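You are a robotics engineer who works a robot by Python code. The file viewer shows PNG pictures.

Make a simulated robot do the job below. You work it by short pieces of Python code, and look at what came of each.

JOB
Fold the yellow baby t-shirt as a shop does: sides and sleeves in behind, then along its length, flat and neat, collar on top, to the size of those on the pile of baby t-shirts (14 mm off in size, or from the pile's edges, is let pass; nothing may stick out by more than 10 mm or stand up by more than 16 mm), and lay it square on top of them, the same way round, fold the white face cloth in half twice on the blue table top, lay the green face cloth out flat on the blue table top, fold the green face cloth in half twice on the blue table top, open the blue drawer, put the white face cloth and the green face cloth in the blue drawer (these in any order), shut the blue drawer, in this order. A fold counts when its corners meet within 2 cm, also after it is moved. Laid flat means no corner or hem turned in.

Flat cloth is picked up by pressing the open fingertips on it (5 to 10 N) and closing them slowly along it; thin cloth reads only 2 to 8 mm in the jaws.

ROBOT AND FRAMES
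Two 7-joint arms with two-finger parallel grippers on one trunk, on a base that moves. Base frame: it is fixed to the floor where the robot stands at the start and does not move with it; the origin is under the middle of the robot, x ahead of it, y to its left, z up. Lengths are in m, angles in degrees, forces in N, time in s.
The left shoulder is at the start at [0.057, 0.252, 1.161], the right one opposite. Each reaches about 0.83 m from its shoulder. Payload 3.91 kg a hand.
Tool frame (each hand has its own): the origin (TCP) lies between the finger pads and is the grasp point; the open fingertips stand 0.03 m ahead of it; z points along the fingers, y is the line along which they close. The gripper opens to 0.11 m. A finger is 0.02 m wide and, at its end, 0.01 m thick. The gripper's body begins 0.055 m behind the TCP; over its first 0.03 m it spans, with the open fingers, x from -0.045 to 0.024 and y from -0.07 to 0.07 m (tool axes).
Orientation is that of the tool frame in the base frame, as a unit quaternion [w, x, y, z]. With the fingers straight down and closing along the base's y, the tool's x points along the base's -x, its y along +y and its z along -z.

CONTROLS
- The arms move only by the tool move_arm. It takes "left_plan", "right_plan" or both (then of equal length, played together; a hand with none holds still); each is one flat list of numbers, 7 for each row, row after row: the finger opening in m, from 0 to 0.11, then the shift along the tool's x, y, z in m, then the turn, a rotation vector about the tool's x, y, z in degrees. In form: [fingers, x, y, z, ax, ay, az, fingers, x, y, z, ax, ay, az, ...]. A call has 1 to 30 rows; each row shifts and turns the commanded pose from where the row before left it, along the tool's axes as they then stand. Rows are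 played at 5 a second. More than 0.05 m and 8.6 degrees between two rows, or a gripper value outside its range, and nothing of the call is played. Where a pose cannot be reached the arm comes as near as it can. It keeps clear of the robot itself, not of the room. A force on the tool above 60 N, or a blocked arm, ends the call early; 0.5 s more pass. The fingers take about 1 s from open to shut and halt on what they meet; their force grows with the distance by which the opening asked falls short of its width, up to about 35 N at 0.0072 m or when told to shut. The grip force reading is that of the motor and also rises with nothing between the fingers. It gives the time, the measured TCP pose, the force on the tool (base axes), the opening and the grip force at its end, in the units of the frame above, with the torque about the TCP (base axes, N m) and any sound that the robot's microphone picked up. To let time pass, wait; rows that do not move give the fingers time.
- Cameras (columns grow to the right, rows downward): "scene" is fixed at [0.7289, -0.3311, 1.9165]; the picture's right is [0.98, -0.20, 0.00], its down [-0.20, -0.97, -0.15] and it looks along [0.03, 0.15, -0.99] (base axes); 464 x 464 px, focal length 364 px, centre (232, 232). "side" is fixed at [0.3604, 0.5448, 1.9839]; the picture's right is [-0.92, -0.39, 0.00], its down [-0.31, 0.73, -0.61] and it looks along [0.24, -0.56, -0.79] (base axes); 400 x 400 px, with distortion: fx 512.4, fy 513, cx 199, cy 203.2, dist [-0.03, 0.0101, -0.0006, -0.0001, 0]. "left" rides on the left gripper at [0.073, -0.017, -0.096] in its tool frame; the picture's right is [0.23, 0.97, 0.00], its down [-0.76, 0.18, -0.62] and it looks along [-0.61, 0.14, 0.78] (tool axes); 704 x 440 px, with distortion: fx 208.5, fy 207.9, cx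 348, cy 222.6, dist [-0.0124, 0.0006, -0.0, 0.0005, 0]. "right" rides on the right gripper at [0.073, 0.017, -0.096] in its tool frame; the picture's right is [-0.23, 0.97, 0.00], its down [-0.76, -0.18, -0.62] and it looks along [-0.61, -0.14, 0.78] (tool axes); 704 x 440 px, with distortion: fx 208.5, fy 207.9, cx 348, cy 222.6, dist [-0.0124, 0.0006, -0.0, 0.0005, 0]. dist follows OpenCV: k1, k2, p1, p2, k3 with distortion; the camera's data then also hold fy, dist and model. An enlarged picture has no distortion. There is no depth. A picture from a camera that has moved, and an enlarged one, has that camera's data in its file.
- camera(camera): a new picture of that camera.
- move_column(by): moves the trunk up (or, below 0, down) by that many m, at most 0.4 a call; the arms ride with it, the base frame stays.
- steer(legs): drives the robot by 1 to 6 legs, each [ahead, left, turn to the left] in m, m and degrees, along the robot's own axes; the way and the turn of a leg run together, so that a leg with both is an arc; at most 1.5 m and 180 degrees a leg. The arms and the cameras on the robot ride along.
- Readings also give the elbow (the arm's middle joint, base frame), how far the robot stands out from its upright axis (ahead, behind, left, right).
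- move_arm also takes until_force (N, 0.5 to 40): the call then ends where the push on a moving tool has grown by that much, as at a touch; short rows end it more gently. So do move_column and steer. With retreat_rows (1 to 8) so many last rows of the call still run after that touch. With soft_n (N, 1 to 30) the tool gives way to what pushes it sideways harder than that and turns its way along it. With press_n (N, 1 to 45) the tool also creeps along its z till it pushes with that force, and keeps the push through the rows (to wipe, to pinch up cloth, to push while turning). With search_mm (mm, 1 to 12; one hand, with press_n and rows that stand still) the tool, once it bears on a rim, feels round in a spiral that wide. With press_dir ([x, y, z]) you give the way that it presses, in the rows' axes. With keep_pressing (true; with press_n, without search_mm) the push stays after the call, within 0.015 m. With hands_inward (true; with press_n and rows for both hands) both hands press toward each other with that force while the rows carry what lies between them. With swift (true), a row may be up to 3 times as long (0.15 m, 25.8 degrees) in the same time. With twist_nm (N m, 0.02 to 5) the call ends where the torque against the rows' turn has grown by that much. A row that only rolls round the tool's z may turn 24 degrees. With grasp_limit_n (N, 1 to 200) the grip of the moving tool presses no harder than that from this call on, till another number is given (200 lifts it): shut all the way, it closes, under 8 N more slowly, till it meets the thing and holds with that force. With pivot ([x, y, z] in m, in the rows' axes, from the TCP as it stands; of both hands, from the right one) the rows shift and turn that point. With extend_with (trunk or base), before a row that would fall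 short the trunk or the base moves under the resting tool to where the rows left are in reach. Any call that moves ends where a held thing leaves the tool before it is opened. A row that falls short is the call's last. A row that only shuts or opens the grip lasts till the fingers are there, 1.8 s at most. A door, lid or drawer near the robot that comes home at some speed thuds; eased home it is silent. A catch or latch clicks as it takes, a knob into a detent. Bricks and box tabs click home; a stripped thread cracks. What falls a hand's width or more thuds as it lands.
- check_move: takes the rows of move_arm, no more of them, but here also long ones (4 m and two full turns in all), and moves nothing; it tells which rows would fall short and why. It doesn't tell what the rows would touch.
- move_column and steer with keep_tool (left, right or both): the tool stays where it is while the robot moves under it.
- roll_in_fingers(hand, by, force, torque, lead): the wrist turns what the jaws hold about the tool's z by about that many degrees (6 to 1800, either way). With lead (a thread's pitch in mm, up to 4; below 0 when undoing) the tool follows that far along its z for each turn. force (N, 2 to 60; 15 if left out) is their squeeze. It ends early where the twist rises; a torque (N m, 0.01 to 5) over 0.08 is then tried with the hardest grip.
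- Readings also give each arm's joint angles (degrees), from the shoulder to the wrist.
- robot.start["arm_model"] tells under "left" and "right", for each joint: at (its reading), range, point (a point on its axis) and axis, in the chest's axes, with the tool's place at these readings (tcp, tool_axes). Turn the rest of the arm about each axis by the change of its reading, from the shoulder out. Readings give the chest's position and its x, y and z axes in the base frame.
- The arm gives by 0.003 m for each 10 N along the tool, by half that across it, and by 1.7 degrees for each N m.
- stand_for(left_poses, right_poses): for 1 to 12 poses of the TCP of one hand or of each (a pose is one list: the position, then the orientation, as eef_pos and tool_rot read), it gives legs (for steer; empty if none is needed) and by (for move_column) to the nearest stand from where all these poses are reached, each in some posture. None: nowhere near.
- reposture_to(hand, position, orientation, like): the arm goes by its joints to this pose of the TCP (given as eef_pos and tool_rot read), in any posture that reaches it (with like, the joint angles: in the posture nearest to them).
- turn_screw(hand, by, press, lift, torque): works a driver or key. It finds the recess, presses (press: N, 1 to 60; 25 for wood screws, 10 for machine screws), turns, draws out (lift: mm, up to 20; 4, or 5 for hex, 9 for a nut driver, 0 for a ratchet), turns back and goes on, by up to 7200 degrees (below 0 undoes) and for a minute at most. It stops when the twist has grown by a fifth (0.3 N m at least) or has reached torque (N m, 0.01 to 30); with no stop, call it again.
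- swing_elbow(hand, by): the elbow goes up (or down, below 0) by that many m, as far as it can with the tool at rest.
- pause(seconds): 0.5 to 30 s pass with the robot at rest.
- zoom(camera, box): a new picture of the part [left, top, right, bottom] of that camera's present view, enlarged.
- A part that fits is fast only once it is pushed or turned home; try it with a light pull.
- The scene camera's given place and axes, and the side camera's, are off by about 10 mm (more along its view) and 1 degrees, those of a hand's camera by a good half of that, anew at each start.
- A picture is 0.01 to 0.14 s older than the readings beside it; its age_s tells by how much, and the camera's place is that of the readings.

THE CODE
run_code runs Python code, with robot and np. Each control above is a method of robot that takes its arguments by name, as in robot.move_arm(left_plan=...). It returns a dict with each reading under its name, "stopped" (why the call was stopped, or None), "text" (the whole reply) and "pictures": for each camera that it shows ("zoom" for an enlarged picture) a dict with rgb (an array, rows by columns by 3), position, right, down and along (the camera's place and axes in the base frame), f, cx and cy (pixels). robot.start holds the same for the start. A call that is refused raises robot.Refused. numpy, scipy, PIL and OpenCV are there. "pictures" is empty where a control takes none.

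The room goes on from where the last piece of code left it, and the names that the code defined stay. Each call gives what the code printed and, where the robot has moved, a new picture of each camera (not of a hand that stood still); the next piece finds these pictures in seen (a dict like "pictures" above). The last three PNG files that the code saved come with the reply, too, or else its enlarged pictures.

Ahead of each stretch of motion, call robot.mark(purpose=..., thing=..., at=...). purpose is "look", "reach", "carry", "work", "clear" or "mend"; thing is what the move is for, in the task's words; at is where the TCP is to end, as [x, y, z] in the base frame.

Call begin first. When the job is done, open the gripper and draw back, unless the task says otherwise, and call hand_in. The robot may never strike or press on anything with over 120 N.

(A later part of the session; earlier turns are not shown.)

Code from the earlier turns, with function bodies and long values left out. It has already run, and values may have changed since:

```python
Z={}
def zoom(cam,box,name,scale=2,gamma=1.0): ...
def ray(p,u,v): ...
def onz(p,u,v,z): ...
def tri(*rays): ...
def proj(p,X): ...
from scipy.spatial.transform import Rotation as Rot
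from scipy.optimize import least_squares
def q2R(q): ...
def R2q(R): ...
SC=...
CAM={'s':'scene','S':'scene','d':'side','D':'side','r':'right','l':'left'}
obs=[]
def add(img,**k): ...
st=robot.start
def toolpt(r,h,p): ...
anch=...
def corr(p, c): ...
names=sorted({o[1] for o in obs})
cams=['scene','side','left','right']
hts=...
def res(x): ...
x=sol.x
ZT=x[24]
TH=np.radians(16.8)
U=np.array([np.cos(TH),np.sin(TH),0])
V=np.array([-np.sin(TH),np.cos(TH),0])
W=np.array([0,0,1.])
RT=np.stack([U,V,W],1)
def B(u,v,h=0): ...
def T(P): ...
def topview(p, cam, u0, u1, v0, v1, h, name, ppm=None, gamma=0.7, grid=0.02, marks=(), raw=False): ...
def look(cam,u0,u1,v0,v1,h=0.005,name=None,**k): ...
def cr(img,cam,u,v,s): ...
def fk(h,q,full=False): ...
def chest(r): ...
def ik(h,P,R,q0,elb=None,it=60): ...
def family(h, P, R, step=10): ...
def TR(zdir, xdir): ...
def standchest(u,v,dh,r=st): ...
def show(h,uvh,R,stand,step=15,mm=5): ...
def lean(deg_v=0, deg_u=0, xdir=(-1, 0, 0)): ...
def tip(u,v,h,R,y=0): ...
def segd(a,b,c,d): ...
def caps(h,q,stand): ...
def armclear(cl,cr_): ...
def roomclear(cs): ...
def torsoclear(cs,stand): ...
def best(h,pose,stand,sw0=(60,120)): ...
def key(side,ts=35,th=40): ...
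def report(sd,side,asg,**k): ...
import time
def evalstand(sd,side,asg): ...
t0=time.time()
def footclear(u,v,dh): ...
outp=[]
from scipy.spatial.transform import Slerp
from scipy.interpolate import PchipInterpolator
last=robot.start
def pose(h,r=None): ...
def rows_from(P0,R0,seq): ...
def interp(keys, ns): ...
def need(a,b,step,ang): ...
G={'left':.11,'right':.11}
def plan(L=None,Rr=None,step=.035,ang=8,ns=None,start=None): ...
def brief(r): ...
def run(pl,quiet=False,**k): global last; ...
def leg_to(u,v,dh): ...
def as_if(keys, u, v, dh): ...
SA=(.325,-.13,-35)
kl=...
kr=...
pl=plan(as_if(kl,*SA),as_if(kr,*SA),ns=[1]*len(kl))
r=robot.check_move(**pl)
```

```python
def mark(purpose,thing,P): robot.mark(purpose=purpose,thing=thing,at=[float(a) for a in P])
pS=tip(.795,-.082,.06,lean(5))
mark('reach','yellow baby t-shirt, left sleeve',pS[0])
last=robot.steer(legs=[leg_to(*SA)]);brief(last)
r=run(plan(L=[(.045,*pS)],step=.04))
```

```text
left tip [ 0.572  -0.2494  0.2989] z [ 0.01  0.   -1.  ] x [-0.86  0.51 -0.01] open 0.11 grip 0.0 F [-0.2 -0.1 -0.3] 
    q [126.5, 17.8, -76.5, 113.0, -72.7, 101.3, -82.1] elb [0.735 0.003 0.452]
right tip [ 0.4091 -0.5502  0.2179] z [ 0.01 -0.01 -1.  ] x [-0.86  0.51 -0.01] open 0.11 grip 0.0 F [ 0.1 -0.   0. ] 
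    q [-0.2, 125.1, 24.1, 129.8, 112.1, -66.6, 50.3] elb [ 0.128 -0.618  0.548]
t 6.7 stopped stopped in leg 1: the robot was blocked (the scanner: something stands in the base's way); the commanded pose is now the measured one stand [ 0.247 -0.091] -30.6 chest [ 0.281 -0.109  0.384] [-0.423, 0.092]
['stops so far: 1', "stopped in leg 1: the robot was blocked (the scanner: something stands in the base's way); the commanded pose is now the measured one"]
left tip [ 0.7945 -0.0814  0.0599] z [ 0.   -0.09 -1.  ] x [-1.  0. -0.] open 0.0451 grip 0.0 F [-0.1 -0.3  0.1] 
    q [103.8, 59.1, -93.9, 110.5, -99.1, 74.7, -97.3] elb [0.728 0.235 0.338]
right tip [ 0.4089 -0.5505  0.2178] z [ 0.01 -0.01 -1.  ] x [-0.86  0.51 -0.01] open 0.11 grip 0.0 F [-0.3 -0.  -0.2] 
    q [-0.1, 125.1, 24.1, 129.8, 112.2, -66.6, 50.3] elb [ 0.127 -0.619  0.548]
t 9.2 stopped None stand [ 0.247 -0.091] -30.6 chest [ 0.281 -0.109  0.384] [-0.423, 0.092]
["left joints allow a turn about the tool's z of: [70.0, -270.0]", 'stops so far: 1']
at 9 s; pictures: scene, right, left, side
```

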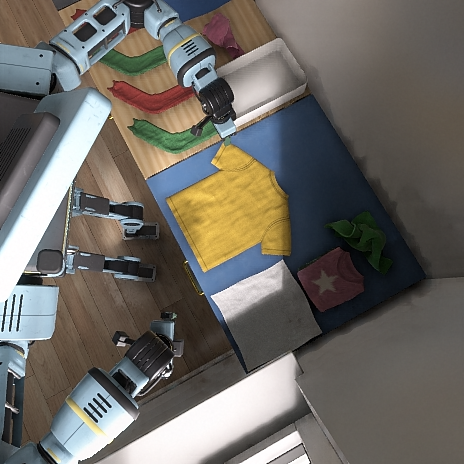

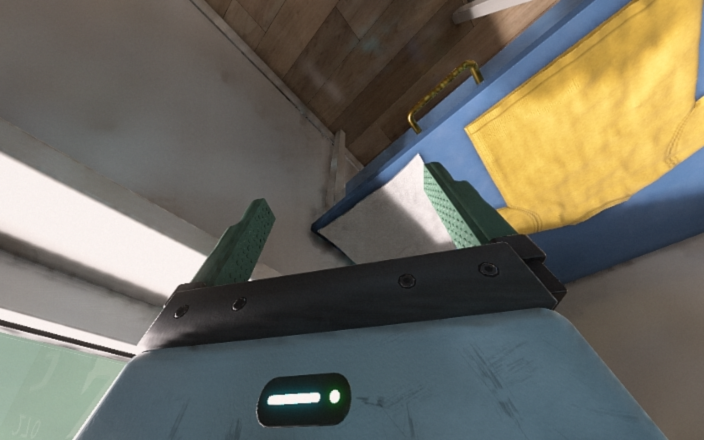

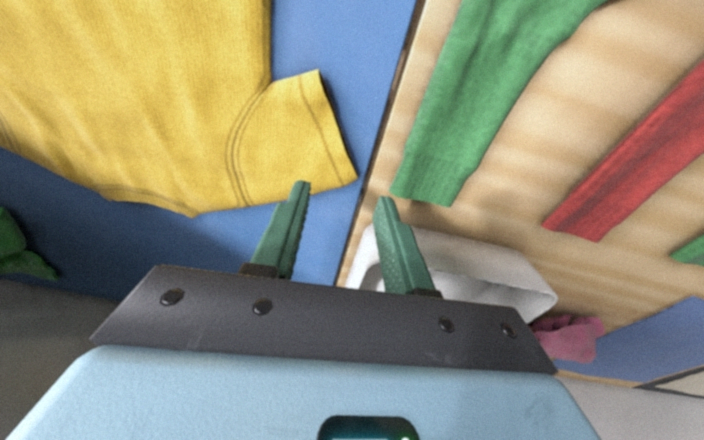

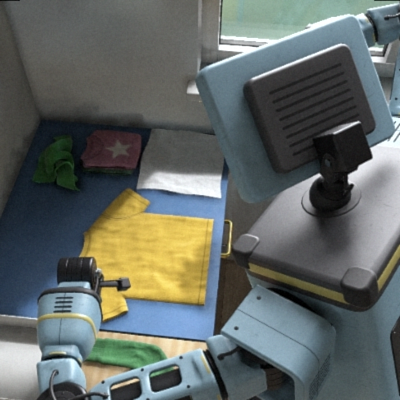

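```python
def cur_stand(): return chest(last)
pH=tip(.57,-.152,.06,lean(5))
c,cR=cur_stand()
F=[f for f in family('right',cR.T@(pH[0]-c),cR.T@pH[1],15) if f[1][5]<0]
for f in F: print(f[0],f[1].round(),round(f[2]))
f=[f for f in F if f[0]==105][0]
# the elbow's way if the joints run evenly
q0=np.array(last['right_joint angles'])
for t in np.linspace(0,1,6):
    cs=caps('right',q0+(f[1]-q0)*t,(c,cR));print(T(cs[0][1]).round(2),T(cs[5][1]).round(2),round(roomclear(cs),3))
mark('reach','yellow baby t-shirt, left hem corner',pH[0])
last=robot.reposture_to(hand='right',position=[float(a) for a in pH[0]],orientation=[float(a) for a in R2q(pH[1])],like=[float(a) for a in f[1]]);brief(last)
```

```text
75 [  80.   -9.  -80.   99.   55. -113.   69.] 2
90 [  91.   -8.  -89.   99.   66. -103.   75.] 12
105 [102.  -9. -97.  99.  76. -92.  79.] 14
120 [ 113.  -11. -106.   99.   85.  -80.   81.] 12
135 [ 124.  -15. -114.   99.   95.  -68.   81.] 8
150 [ 134.  -20. -121.   99.  105.  -56.   78.] 3
[ 0.13 -0.62  0.55] [ 0.41 -0.55  0.23] 0.149
[ 0.03 -0.64  0.42] [ 0.37 -0.61  0.18] 0.057
[ 0.06 -0.63  0.27] [ 0.42 -0.55  0.09] 0.049
[ 0.2  -0.61  0.19] [ 0.52 -0.4   0.06] 0.044
[ 0.37 -0.54  0.21] [ 0.56 -0.24  0.07] 0.111
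[ 0.48 -0.43  0.3 ] [ 0.57 -0.15  0.07] 0.135
left tip [ 0.7946 -0.0814  0.0599] z [ 0.   -0.09 -1.  ] x [-1.  0. -0.] open 0.0451 grip 0.0 F [ 0.1 -0.8 -0.2] 
    q [103.8, 59.1, -93.9, 110.5, -99.2, 74.7, -97.2] elb [0.728 0.234 0.338]
right tip [ 0.5702 -0.1522  0.0602] z [ 0.   -0.09 -1.  ] x [-1. -0. -0.] open 0.11 grip 0.1 F [-0.  -0.1 -0.2] 
    q [100.1, -8.5, -95.9, 99.4, 74.5, -93.7, 78.2] elb [ 0.479 -0.427  0.294]
t 14.7 stopped None stand [ 0.247 -0.091] -30.6 chest [ 0.281 -0.109  0.385] [-0.423, 0.092]
['stops so far: 1']
at 15 s; pictures: scene, right, side
```

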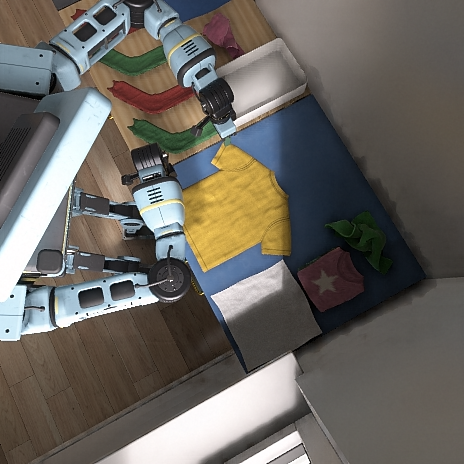

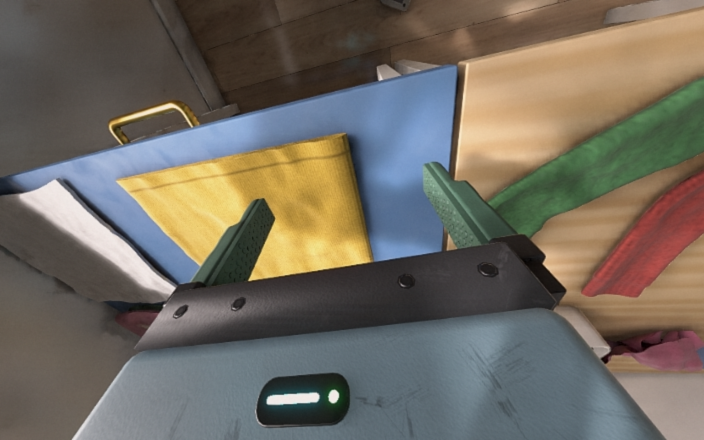

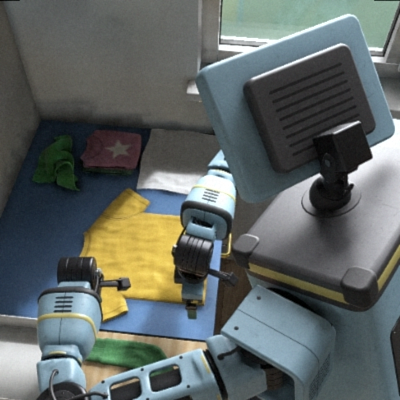

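```python
zoom('left',[180,40,450,260],'l2',scale=1.7)
zoom('right',[100,40,480,260],'r2',scale=1.6)
zoom('side',[60,270,220,340],'d_fing',scale=2.6)
print({k:Z[k]['rgb'].shape for k in('l2','r2','d_fing')})
R2=last
```

```text
{'l2': (442, 704, 3), 'r2': (442, 704, 3), 'd_fing': (400, 400, 3)}
at 15 s; pictures: l2.png, r2.png, d_fing.png
```

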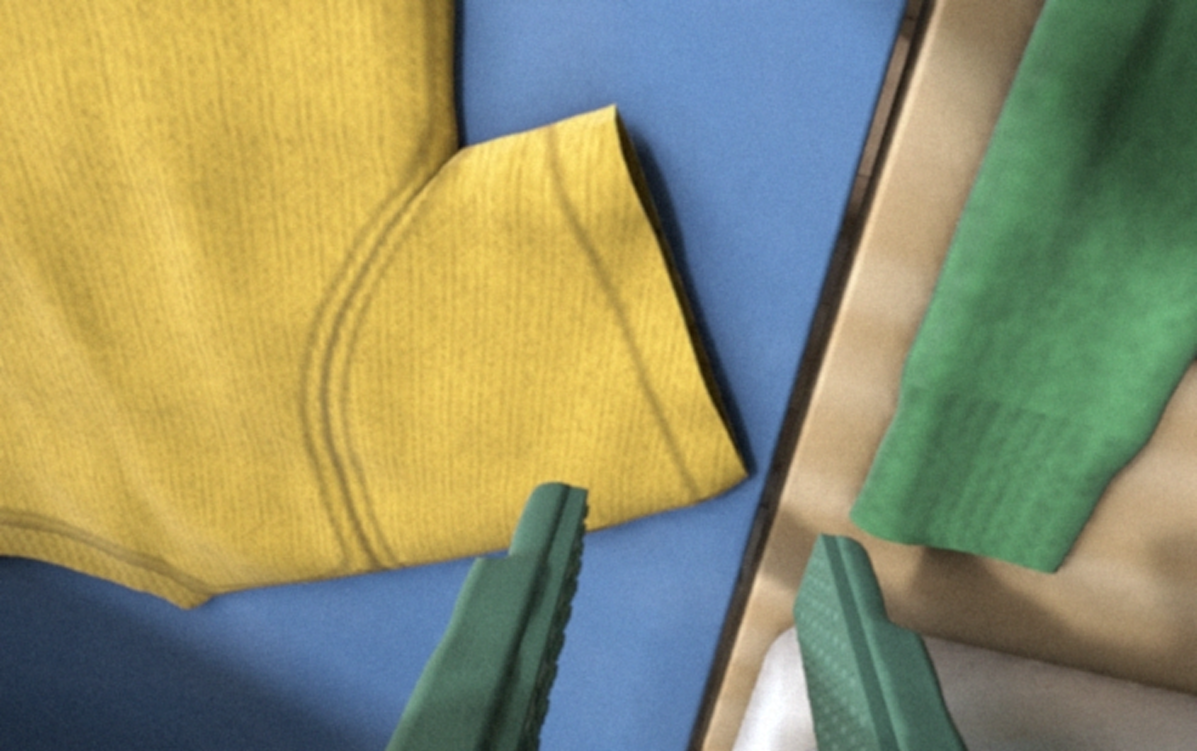

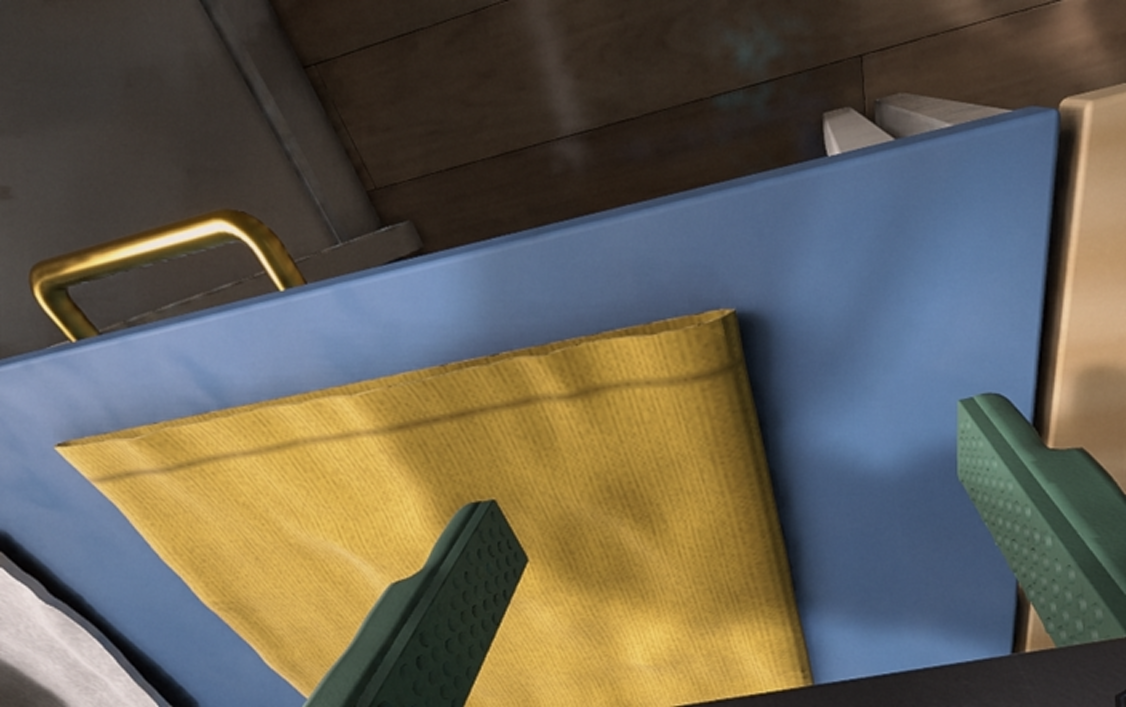

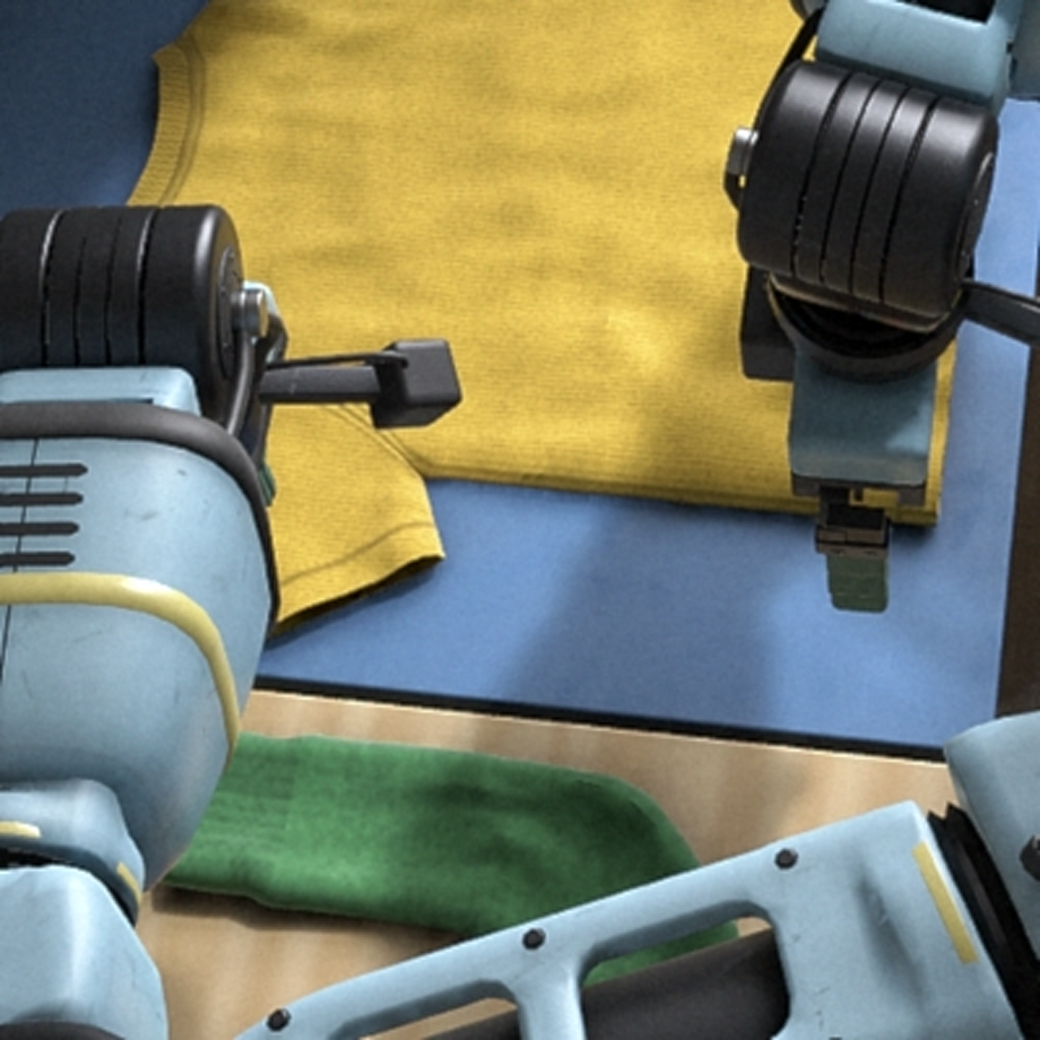

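```python
SC.update(l2=1.7,r2=1.6,d_fing=2.6,l1=1.5,r1=1.5)
add('l2',slLi=(614,105),slLo=(748,474),apL=(460,150),colL=(190,608))
add('r2',hemL=(735,310),hemR=(56,445),tnl=(1057,110))
fing=[('l1',st,'left',(.01,-.055,.03),(569,345)),('l1',st,'left',(-.01,-.055,.03),(571,432)),('l0',st,'left',(.01,.055,.03),(996,370)),('l0',st,'left',(-.01,.055,.03),(968,418)),
('l2',R2,'left',(.01,-.0225,.03),(587,490)),('l2',R2,'left',(.01,.0225,.03),(820,536)),('l2',R2,'left',(-.01,.0225,.03),(795,610)),
('r2',R2,'right',(.01,.055,.03),(959,401)),('r2',R2,'right',(-.01,.055,.03),(958,473)),('r2',R2,'right',(.01,-.055,.03),(495,502)),('r2',R2,'right',(-.01,-.055,.03),(528,559))]
def moved(P,o): # told frame now -> start frame
    return Rot.from_rotvec([0,0,o[2]]).apply(P-B(.6,-.2))+B(.6,-.2)+np.array([o[0],o[1],0])
def movedcam(p,o):
    q=dict(p);q['position']=moved(p['position'],o)
    for k in('right','down','along'): q[k]=Rot.from_rotvec([0,0,o[2]]).apply(p[k])
    return q
def res2(x):
    C={c:x[6*i:6*i+6] for i,c in enumerate(cams)}; zt=x[24]; o=x[25:28]; e=x[28:40].reshape(4,3);X=x[40:].reshape(-1,3); r=[]
    EI={'l0':0,'r0':1,'l2':2,'r2':3}
    for i,n,uv in obs:
        p=corr(Z[i],C[CAM[i[0]]]); P=X[names.index(n)]
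        if i in EI: p['position']=p['position']+e[EI[i]]
        if i in('l2','r2'): p=movedcam(p,o)
        d=np.linalg.norm(P-p['position']); sg=0.0015*(2 if n[:2] in('st','sl','si') else 1)
        r+=list((proj(p,P)-uv)/p['f']*d/sg)
    for i,P,uv in anch:
        p=corr(Z[i],C[CAM[i[0]]]); P=P+e[0 if i=='s_lf' else 1];d=np.linalg.norm(P-p['position']); r+=list((proj(p,P)-uv)/p['f']*d/0.0015)
    p=corr(Z['d_fing'],C['side']);P=moved(toolpt(R2,'right',(0,.062,.029))+e[3],o);r+=list((proj(p,P)-np.array((858,610))/2.6)/p['f']*1.3/.002)
    for i,rr,h,pt,uv in fing:
        p=corr(Z[i],C[h]);r+=list((proj(p,toolpt(rr,h,pt))-np.array(uv)/SC[i])/p['f']*.15/.001)
    for n,(h,s) in hts.items(): r.append((X[names.index(n)][2]-zt-h)/s)
    for c in cams:
        k=1 if c in('scene','side') else .6
        r+=list(C[c][:3]/(np.array([.008,.008,.015])*k))+list(C[c][3:]/np.radians(.9*k))
    r+=list(o/np.array([.005,.005,.01]))+list(e.ravel()/.002)
    return np.array(r)
sol=least_squares(res2,np.r_[x[:25],np.zeros(15),x[25:]]);x2=sol.x
print('cost',sol.cost,'ZT',x2[24],np.sqrt(np.linalg.inv(sol.jac.T@sol.jac)[24,24]),'odo',x2[25:28],'\n',x2[28:40].reshape(4,3))
CC={c:x2[6*i:6*i+6] for i,c in enumerate(cams)};ZT=x2[24];XP=dict(zip(names,x2[40:].reshape(-1,3)))
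for c in cams: print(c,CC[c][:3],np.degrees(CC[c][3:]))
for n in names: print(n,T(XP[n]))
for h,img,pts in(('left','l2',((614,105),(748,474),(460,150),(190,608))),('right','r2',((735,310),(56,445),(810,680)))):
    for uv in pts: print(h,uv,T(onz(corr(Z[img],CC[h]),*(np.array(uv)/SC[img]),ZT+.004)))
```

```text
cost 33.16899677130208 ZT 0.7808172169763615 0.002309143178328055 odo [0.0004 0.0019 0.0094] 
 [[ 0.002  -0.0021 -0.0012]
 [-0.0017  0.0014 -0.0003]
 [ 0.0015  0.0004  0.    ]
 [-0.0015 -0.0001  0.0015]]
scene [-0.0068 -0.0075 -0.0089] [ 0.9485 -0.4242 -0.1597]
side [0.0014 0.0012 0.0103] [-0.8516  0.33    0.2442]
left [ 0.002  -0.0046  0.0051] [0.3691 0.5784 0.844 ]
right [ 0.0011  0.0013 -0.0013] [0.4998 0.5678 0.0021]
apL [ 0.7464 -0.1472  0.0064]
apR [ 0.747  -0.4188  0.0048]
colL [ 0.8996 -0.2366  0.006 ]
colR [ 0.8995 -0.3278  0.006 ]
hemL [ 0.5455 -0.1496  0.0065]
hemR [ 0.5451 -0.4181  0.0025]
sill [ 0.6562 -0.7117  0.1975]
sill2 [ 0.6571 -0.7734  0.1948]
slLi [ 0.7315 -0.1147  0.0085]
slLo [ 0.8039 -0.0685  0.0084]
slRi [ 0.7322 -0.4533  0.0093]
slRo [ 0.8052 -0.5009  0.0044]
st1 [ 0.8979 -0.6242  0.0343]
st2 [ 0.8649 -0.5829  0.0372]
st3 [ 0.8185 -0.5992  0.0351]
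st4 [ 0.8224 -0.6467  0.032 ]
st5 [ 0.8686 -0.6603  0.0344]
tfr [ 1.1477 -0.7591 -0.0003]
tnl [ 0.5158 -0.0609 -0.0008]
tnr [ 0.5169 -0.7486  0.0004]
wfl [ 0.7809 -0.4995  0.0047]
wfr [ 0.7775 -0.7505  0.0039]
wnl [ 0.5299 -0.4922  0.0041]
wnr [ 0.5252 -0.7423  0.0055]
left (614, 105) [ 0.7292 -0.1188  0.004 ]
left (748, 474) [ 0.8028 -0.0709  0.004 ]
left (460, 150) [ 0.7446 -0.151   0.004 ]
left (190, 608) [ 0.8987 -0.2429  0.004 ]
right (735, 310) [ 0.5463 -0.1496  0.004 ]
right (56, 445) [ 0.5424 -0.414   0.004 ]
right (810, 680) [ 0.7115 -0.1524  0.004 ]
at 15 s; pictures: none, as the robot has not moved
```

```python
def ori(n,ln,xs=(-1,0)):
    # n: horizontal closing direction (u,v); the hand's body leans toward n by ln degrees; tool x lies level, toward xs
    n=np.array([n[0],n[1],0.]);n/=np.linalg.norm(n);a=np.radians(ln)
    z=-(np.sin(a)*n+np.cos(a)*W);x=np.cross(n,W)
    if x[:2]@np.array(xs)<0: x=-x
    return TR(z,x)
def padpose(u,v,h,R,g,n):
    # pose with the tip of the pad that lies on the -n side at (u,v,h)
    s=np.sign(R[:,1]@(RT@np.array([n[0],n[1],0])));return (g,*tip(u,v,h,R,y=-s*g/2))
def dirv(deg): return np.array([-np.sin(np.radians(deg)),np.cos(np.radians(deg))])
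nS=dirv(15);nH=dirv(0);RS=ori(nS,5);RH=ori(nH,5)
aS=(.794,-.105);aH=(.570,-.175)
kS=padpose(*aS,.016,RS,.036,nS);kH=padpose(*aH,.016,RH,.036,nH)
mark('reach','yellow baby t-shirt, left side and sleeve',kS[1])
r=run(plan([kS],[kH],ns=[5]))
r=run({'left_plan':[.036,0,0,0,0,0,0]*6,'right_plan':[.036,0,0,0,0,0,0]*6},press_n=6)
zoom('left',[250,110,450,260],'l3',scale=1.4);zoom('right',[250,110,450,260],'r3',scale=1.4);
```

```text
left tip [ 0.7899 -0.0886  0.0143] z [ 0.02 -0.08 -1.  ] x [-0.97 -0.26 -0.  ] open 0.0361 grip 0.0 F [-0.2 -0.1 -0.2] 
    q [98.0, 56.0, -95.2, 108.1, -105.8, 70.5, -79.6] elb [0.73  0.22  0.319]
right tip [ 0.5697 -0.1565  0.0142] z [ 0.   -0.09 -1.  ] x [-1. -0. -0.] open 0.0358 grip 0.0 F [ 0.1 -0.   0.1] 
    q [96.3, -7.8, -101.1, 96.7, 69.9, -88.8, 76.7] elb [ 0.472 -0.427  0.275]
t 16.2 stopped None stand [ 0.247 -0.091] -30.6 chest [ 0.281 -0.109  0.389] [-0.423, 0.092]
["left joints allow a turn about the tool's z of: [90.0, -250.0]", "right joints allow a turn about the tool's z of: [110.0, -250.0]", 'stops so far: 1']
left tip [ 0.7895 -0.0887  0.0068] z [ 0.02 -0.08 -1.  ] x [-0.97 -0.26 -0.  ] open 0.0361 grip 0.4 F [-0.4  1.5  6.8] 
    q [97.1, 55.5, -95.5, 107.2, -106.5, 70.0, -79.7] elb [0.73  0.218 0.316]
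right tip [ 0.5692 -0.1575  0.003 ] z [ 0.   -0.09 -1.  ] x [-1. -0. -0.] open 0.0356 grip 0.1 F [-1.3 -0.8  4.3] 
    q [95.2, -7.7, -102.0, 95.8, 68.8, -87.8, 76.2] elb [ 0.47  -0.427  0.269]
t 17.6 stopped None stand [ 0.247 -0.091] -30.6 chest [ 0.28  -0.109  0.389] [-0.423, 0.092]
["left joints allow a turn about the tool's z of: [90.0, -260.0]", "right joints allow a turn about the tool's z of: [110.0, -250.0]", 'stops so far: 1']
at 18 s; pictures: scene, right, left, side, l3.png, r3.png
```

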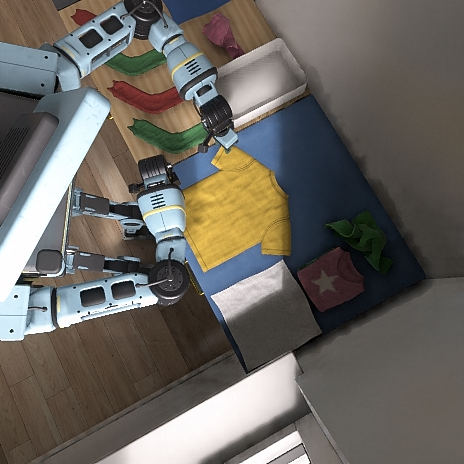

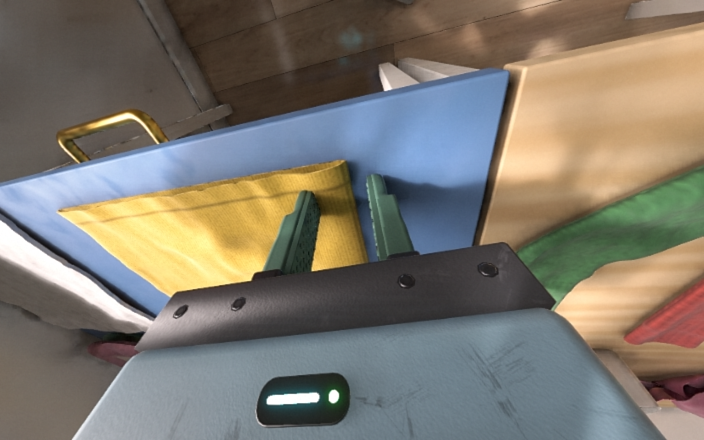

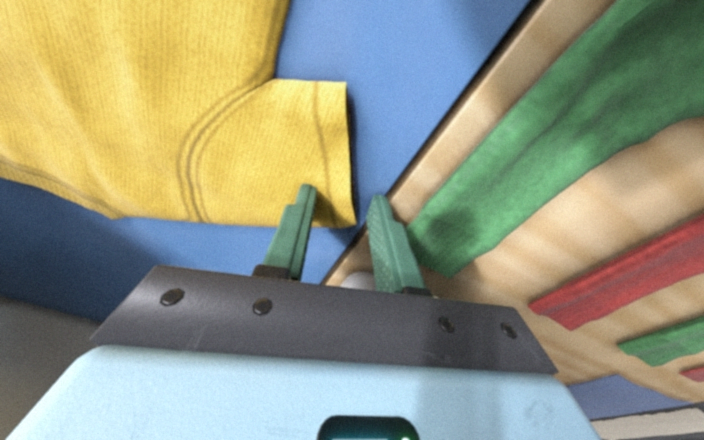

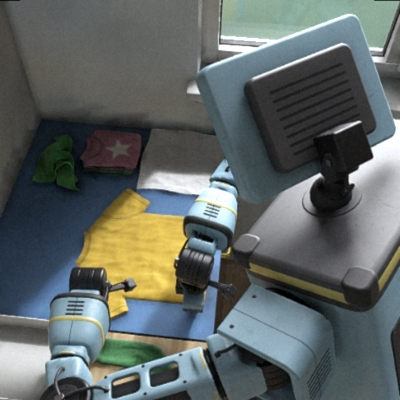

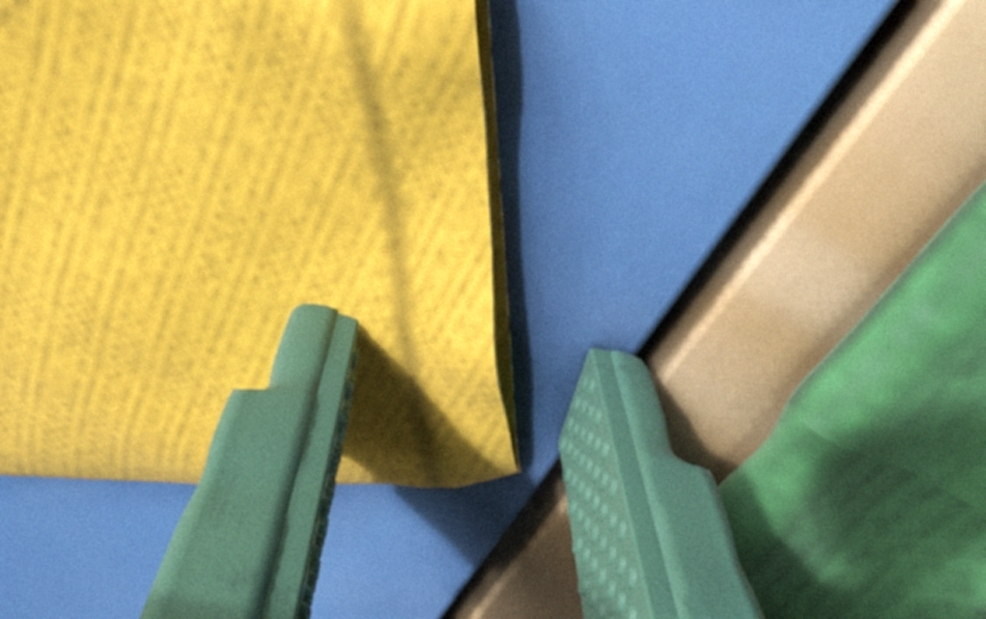

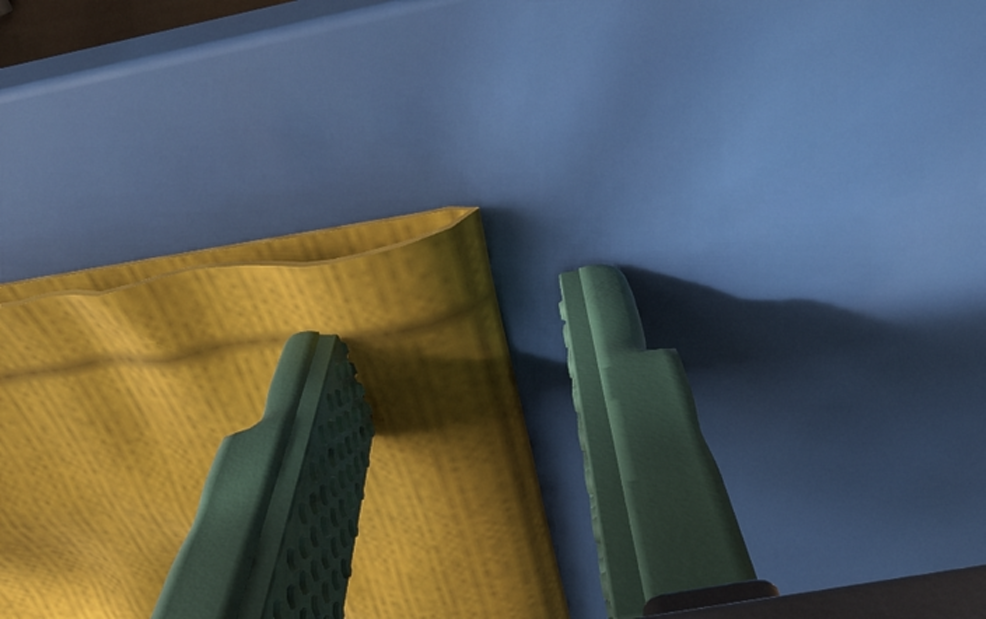

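```python
def closing(g0,gs,sy,frac=.5):
    out=[];g=g0
    for g1 in gs:
        out+=[g1,0,sy*frac*(g-max(g1,min(g,.007))) if g>.007 else 0,0,0,0,0];g=g1
    return out
mark('work','yellow baby t-shirt, pinch left side and sleeve',pose('left')[0])
p1=closing(.036,[.029]*4,-1)
r=run({'left_plan':p1,'right_plan':p1},press_n=6)
p2=closing(.029,[.025,.021,.017,.013,.009,.005,0,0],-1)
r=run({'left_plan':p2,'right_plan':p2},press_n=6)
zoom('left',[250,110,450,260],'l3',scale=1.4);zoom('right',[250,110,450,260],'r3',scale=1.4);
```

```text
left tip [ 0.79   -0.0922  0.0064] z [ 0.02 -0.07 -1.  ] x [-0.97 -0.26 -0.  ] open 0.0302 grip 0.0 F [-0.6  0.2  4.8] 
    q [97.2, 54.8, -95.4, 106.6, -106.3, 70.3, -79.8] elb [0.731 0.214 0.315]
right tip [ 0.5694 -0.1592  0.0022] z [ 0.   -0.08 -1.  ] x [-1. -0. -0.] open 0.0291 grip 1.8 F [0.4 3.1 3.9] 
    q [95.1, -7.0, -101.9, 96.3, 68.7, -87.3, 75.9] elb [ 0.469 -0.431  0.268]
t 19.1 stopped None stand [ 0.247 -0.091] -30.6 chest [ 0.28  -0.108  0.389] [-0.423, 0.092]
["left joints allow a turn about the tool's z of: [90.0, -260.0]", "right joints allow a turn about the tool's z of: [110.0, -250.0]", 'stops so far: 1']
left tip [ 0.7931 -0.1032  0.0067] z [ 0.02 -0.08 -1.  ] x [-0.97 -0.26 -0.  ] open 0.0034 grip 11.2 F [-0.4  1.5  6.4] 
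    q [97.1, 53.2, -94.9, 105.2, -106.2, 70.1, -79.8] elb [0.734 0.206 0.313]
right tip [ 0.5696 -0.1718  0.0022] z [ 0.   -0.08 -1.  ] x [-1.  0. -0.] open 0.0028 grip 9.3 F [-0.5  0.1  5.2] 
    q [95.3, -5.2, -101.8, 97.3, 68.5, -87.5, 75.5] elb [ 0.465 -0.44   0.269]
t 25.7 stopped None stand [ 0.247 -0.091] -30.6 chest [ 0.28  -0.109  0.389] [-0.423, 0.092]
["left joints allow a turn about the tool's z of: [90.0, -260.0]", "right joints allow a turn about the tool's z of: [120.0, -250.0]", 'stops so far: 1']
at 26 s; pictures: scene, right, left, side, l3.png, r3.png
```

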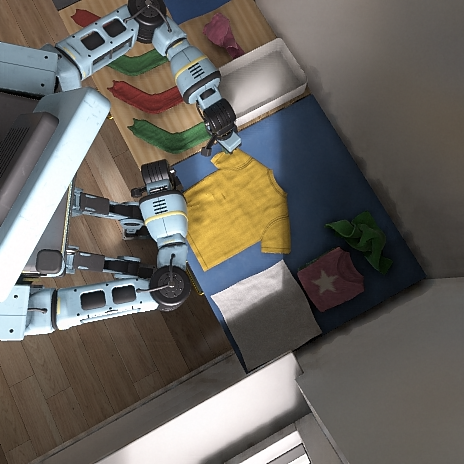

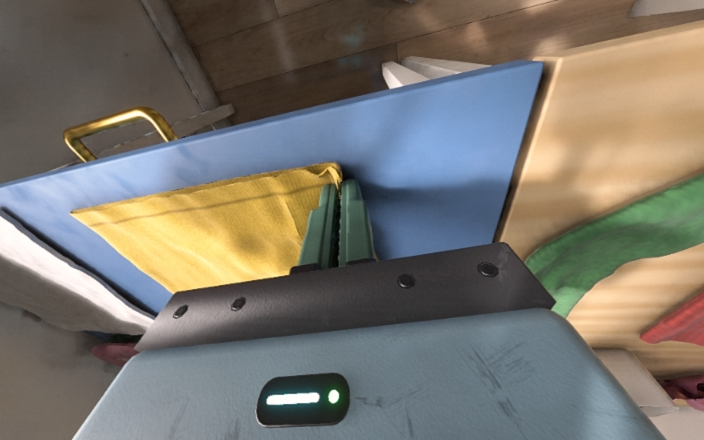

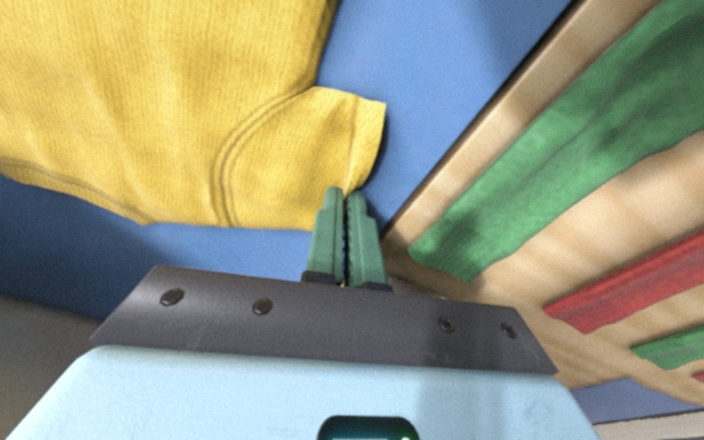

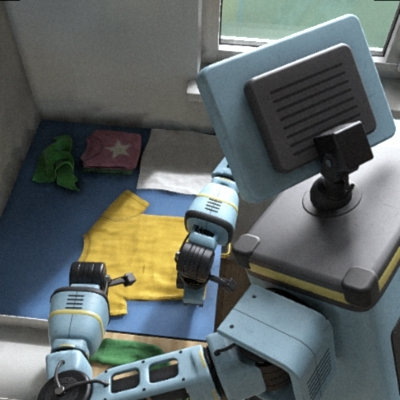

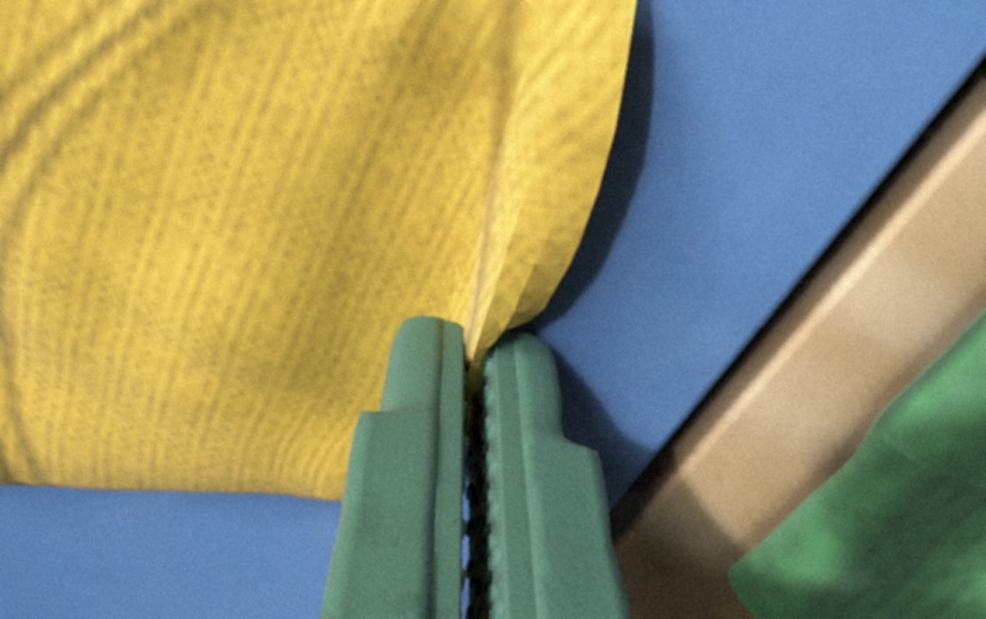

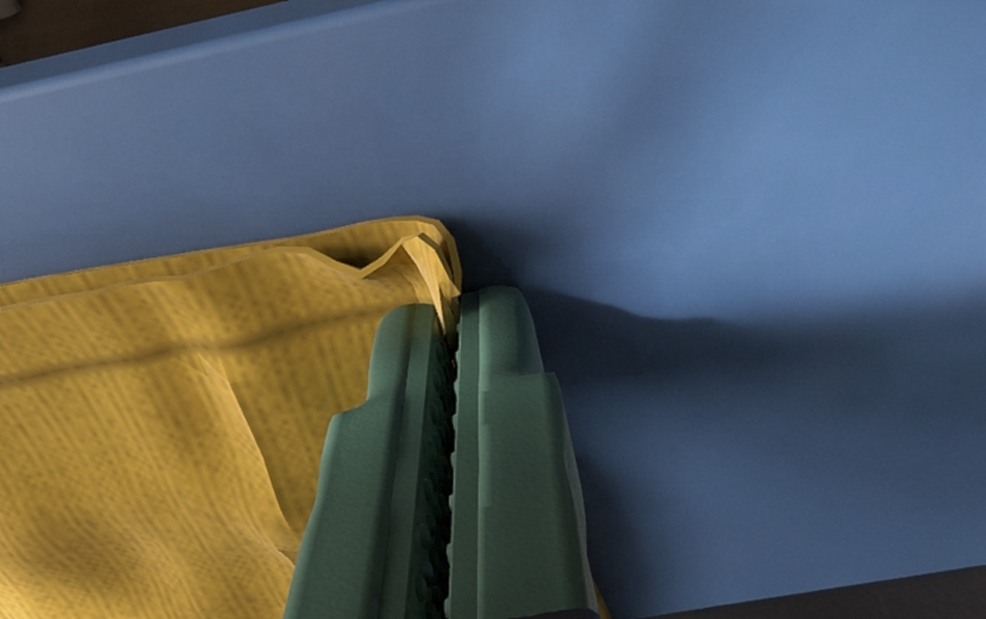

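```python
look('scene',.52,.94,-.52,-.04,name='shirt')
def arc(a,vf,n0,h0,ln0,ln1,end_h,over=0,N=10,hk=0.9):
    # fingertips go from a=(u,v) over the fold line v=vf to the mirrored place
    s=np.sign(a[1]-vf);r=abs(a[1]-vf);out=[]
    for i in range(1,N+1):
        t=i/N;ph=np.pi*t
        v=vf+s*(r*np.cos(ph)-over*t);h=h0+(end_h-h0)*t+hk*r*np.sin(ph)
        n=dirv(n0*(1-2*t))*s
        out.append((0,*tip(a[0],v,h,ori(n,ln0+(-ln1-ln0)*t))))
    return out
VF=-.210
AL=arc((.793,-.103),VF,15,.007,5,22,.020,N=14);AR=arc((.5696,-.172),VF,0,.003,5,40,.016,N=14)
pl={'left_plan':rows_from(*pose('left'),AL),'right_plan':rows_from(*pose('right'),AR)}
print(robot.check_move(**pl)['text'])
```

```text
every row is in reach
at 26 s; pictures: scene, side, shirt.png
```

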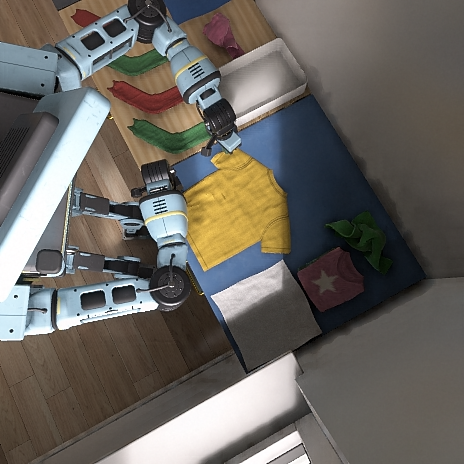

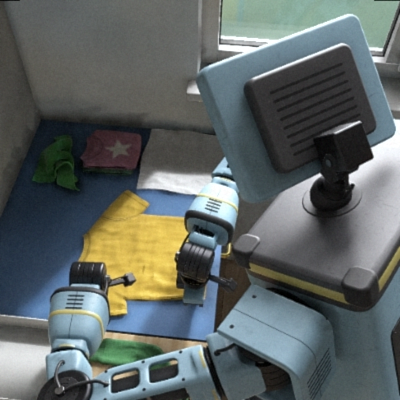

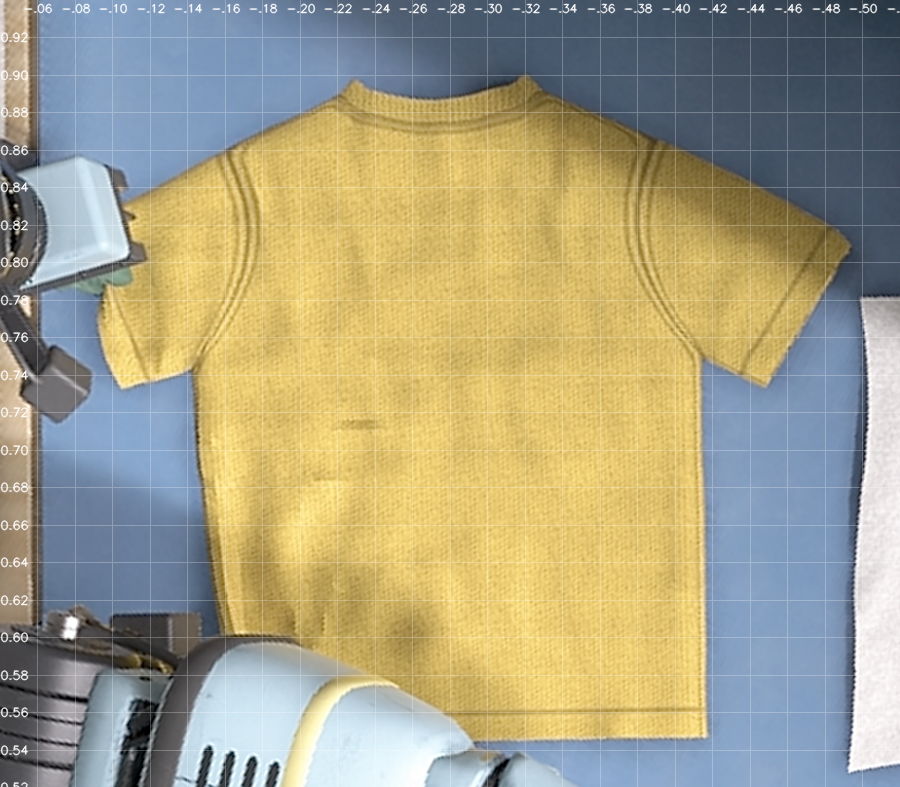

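```python
AL=arc((.793,-.103),-.201,15,.007,5,25,.020,N=14,hk=.82);AR=arc((.5696,-.172),-.214,0,.003,5,40,.016,N=14,hk=.7)
mark('work','yellow baby t-shirt, fold left side in',AL[-1][1])
r=run({'left_plan':rows_from(*pose('left'),AL[:8]),'right_plan':rows_from(*pose('right'),AR[:8])})
look('scene',.52,.94,-.52,-.04,name='shirt');zoom('side',[60,190,230,330],'d3',scale=2.3);zoom('right',[200,90,500,290],'r3',scale=1.4);
```

```text
left tip [ 0.7936 -0.2223  0.0906] z [ 0.01  0.21 -0.98] x [-1.    0.03  0.  ] open 0.0031 grip 10.6 F [ 0.3  0.4 -0.3] 
    q [108.3, 24.0, -94.0, 80.8, -95.3, 95.1, -94.3] elb [0.75  0.034 0.346]
right tip [ 0.5699 -0.2237  0.0368] z [-0.    0.35 -0.94] x [-1. -0.  0.] open 0.0028 grip 8.4 F [ 0.2 -0.1 -0.2] 
    q [91.1, 18.0, -89.7, 107.8, 78.0, -72.6, 57.4] elb [ 0.389 -0.551  0.253]
t 27.9 stopped None stand [ 0.247 -0.091] -30.6 chest [ 0.281 -0.108  0.39 ] [-0.423, 0.092]
["left joints allow a turn about the tool's z of: [70.0, -270.0]", "right joints allow a turn about the tool's z of: [130.0, -230.0]", 'stops so far: 1']
at 29 s; pictures: scene, right, left, side, shirt.png, d3.png, r3.png
```

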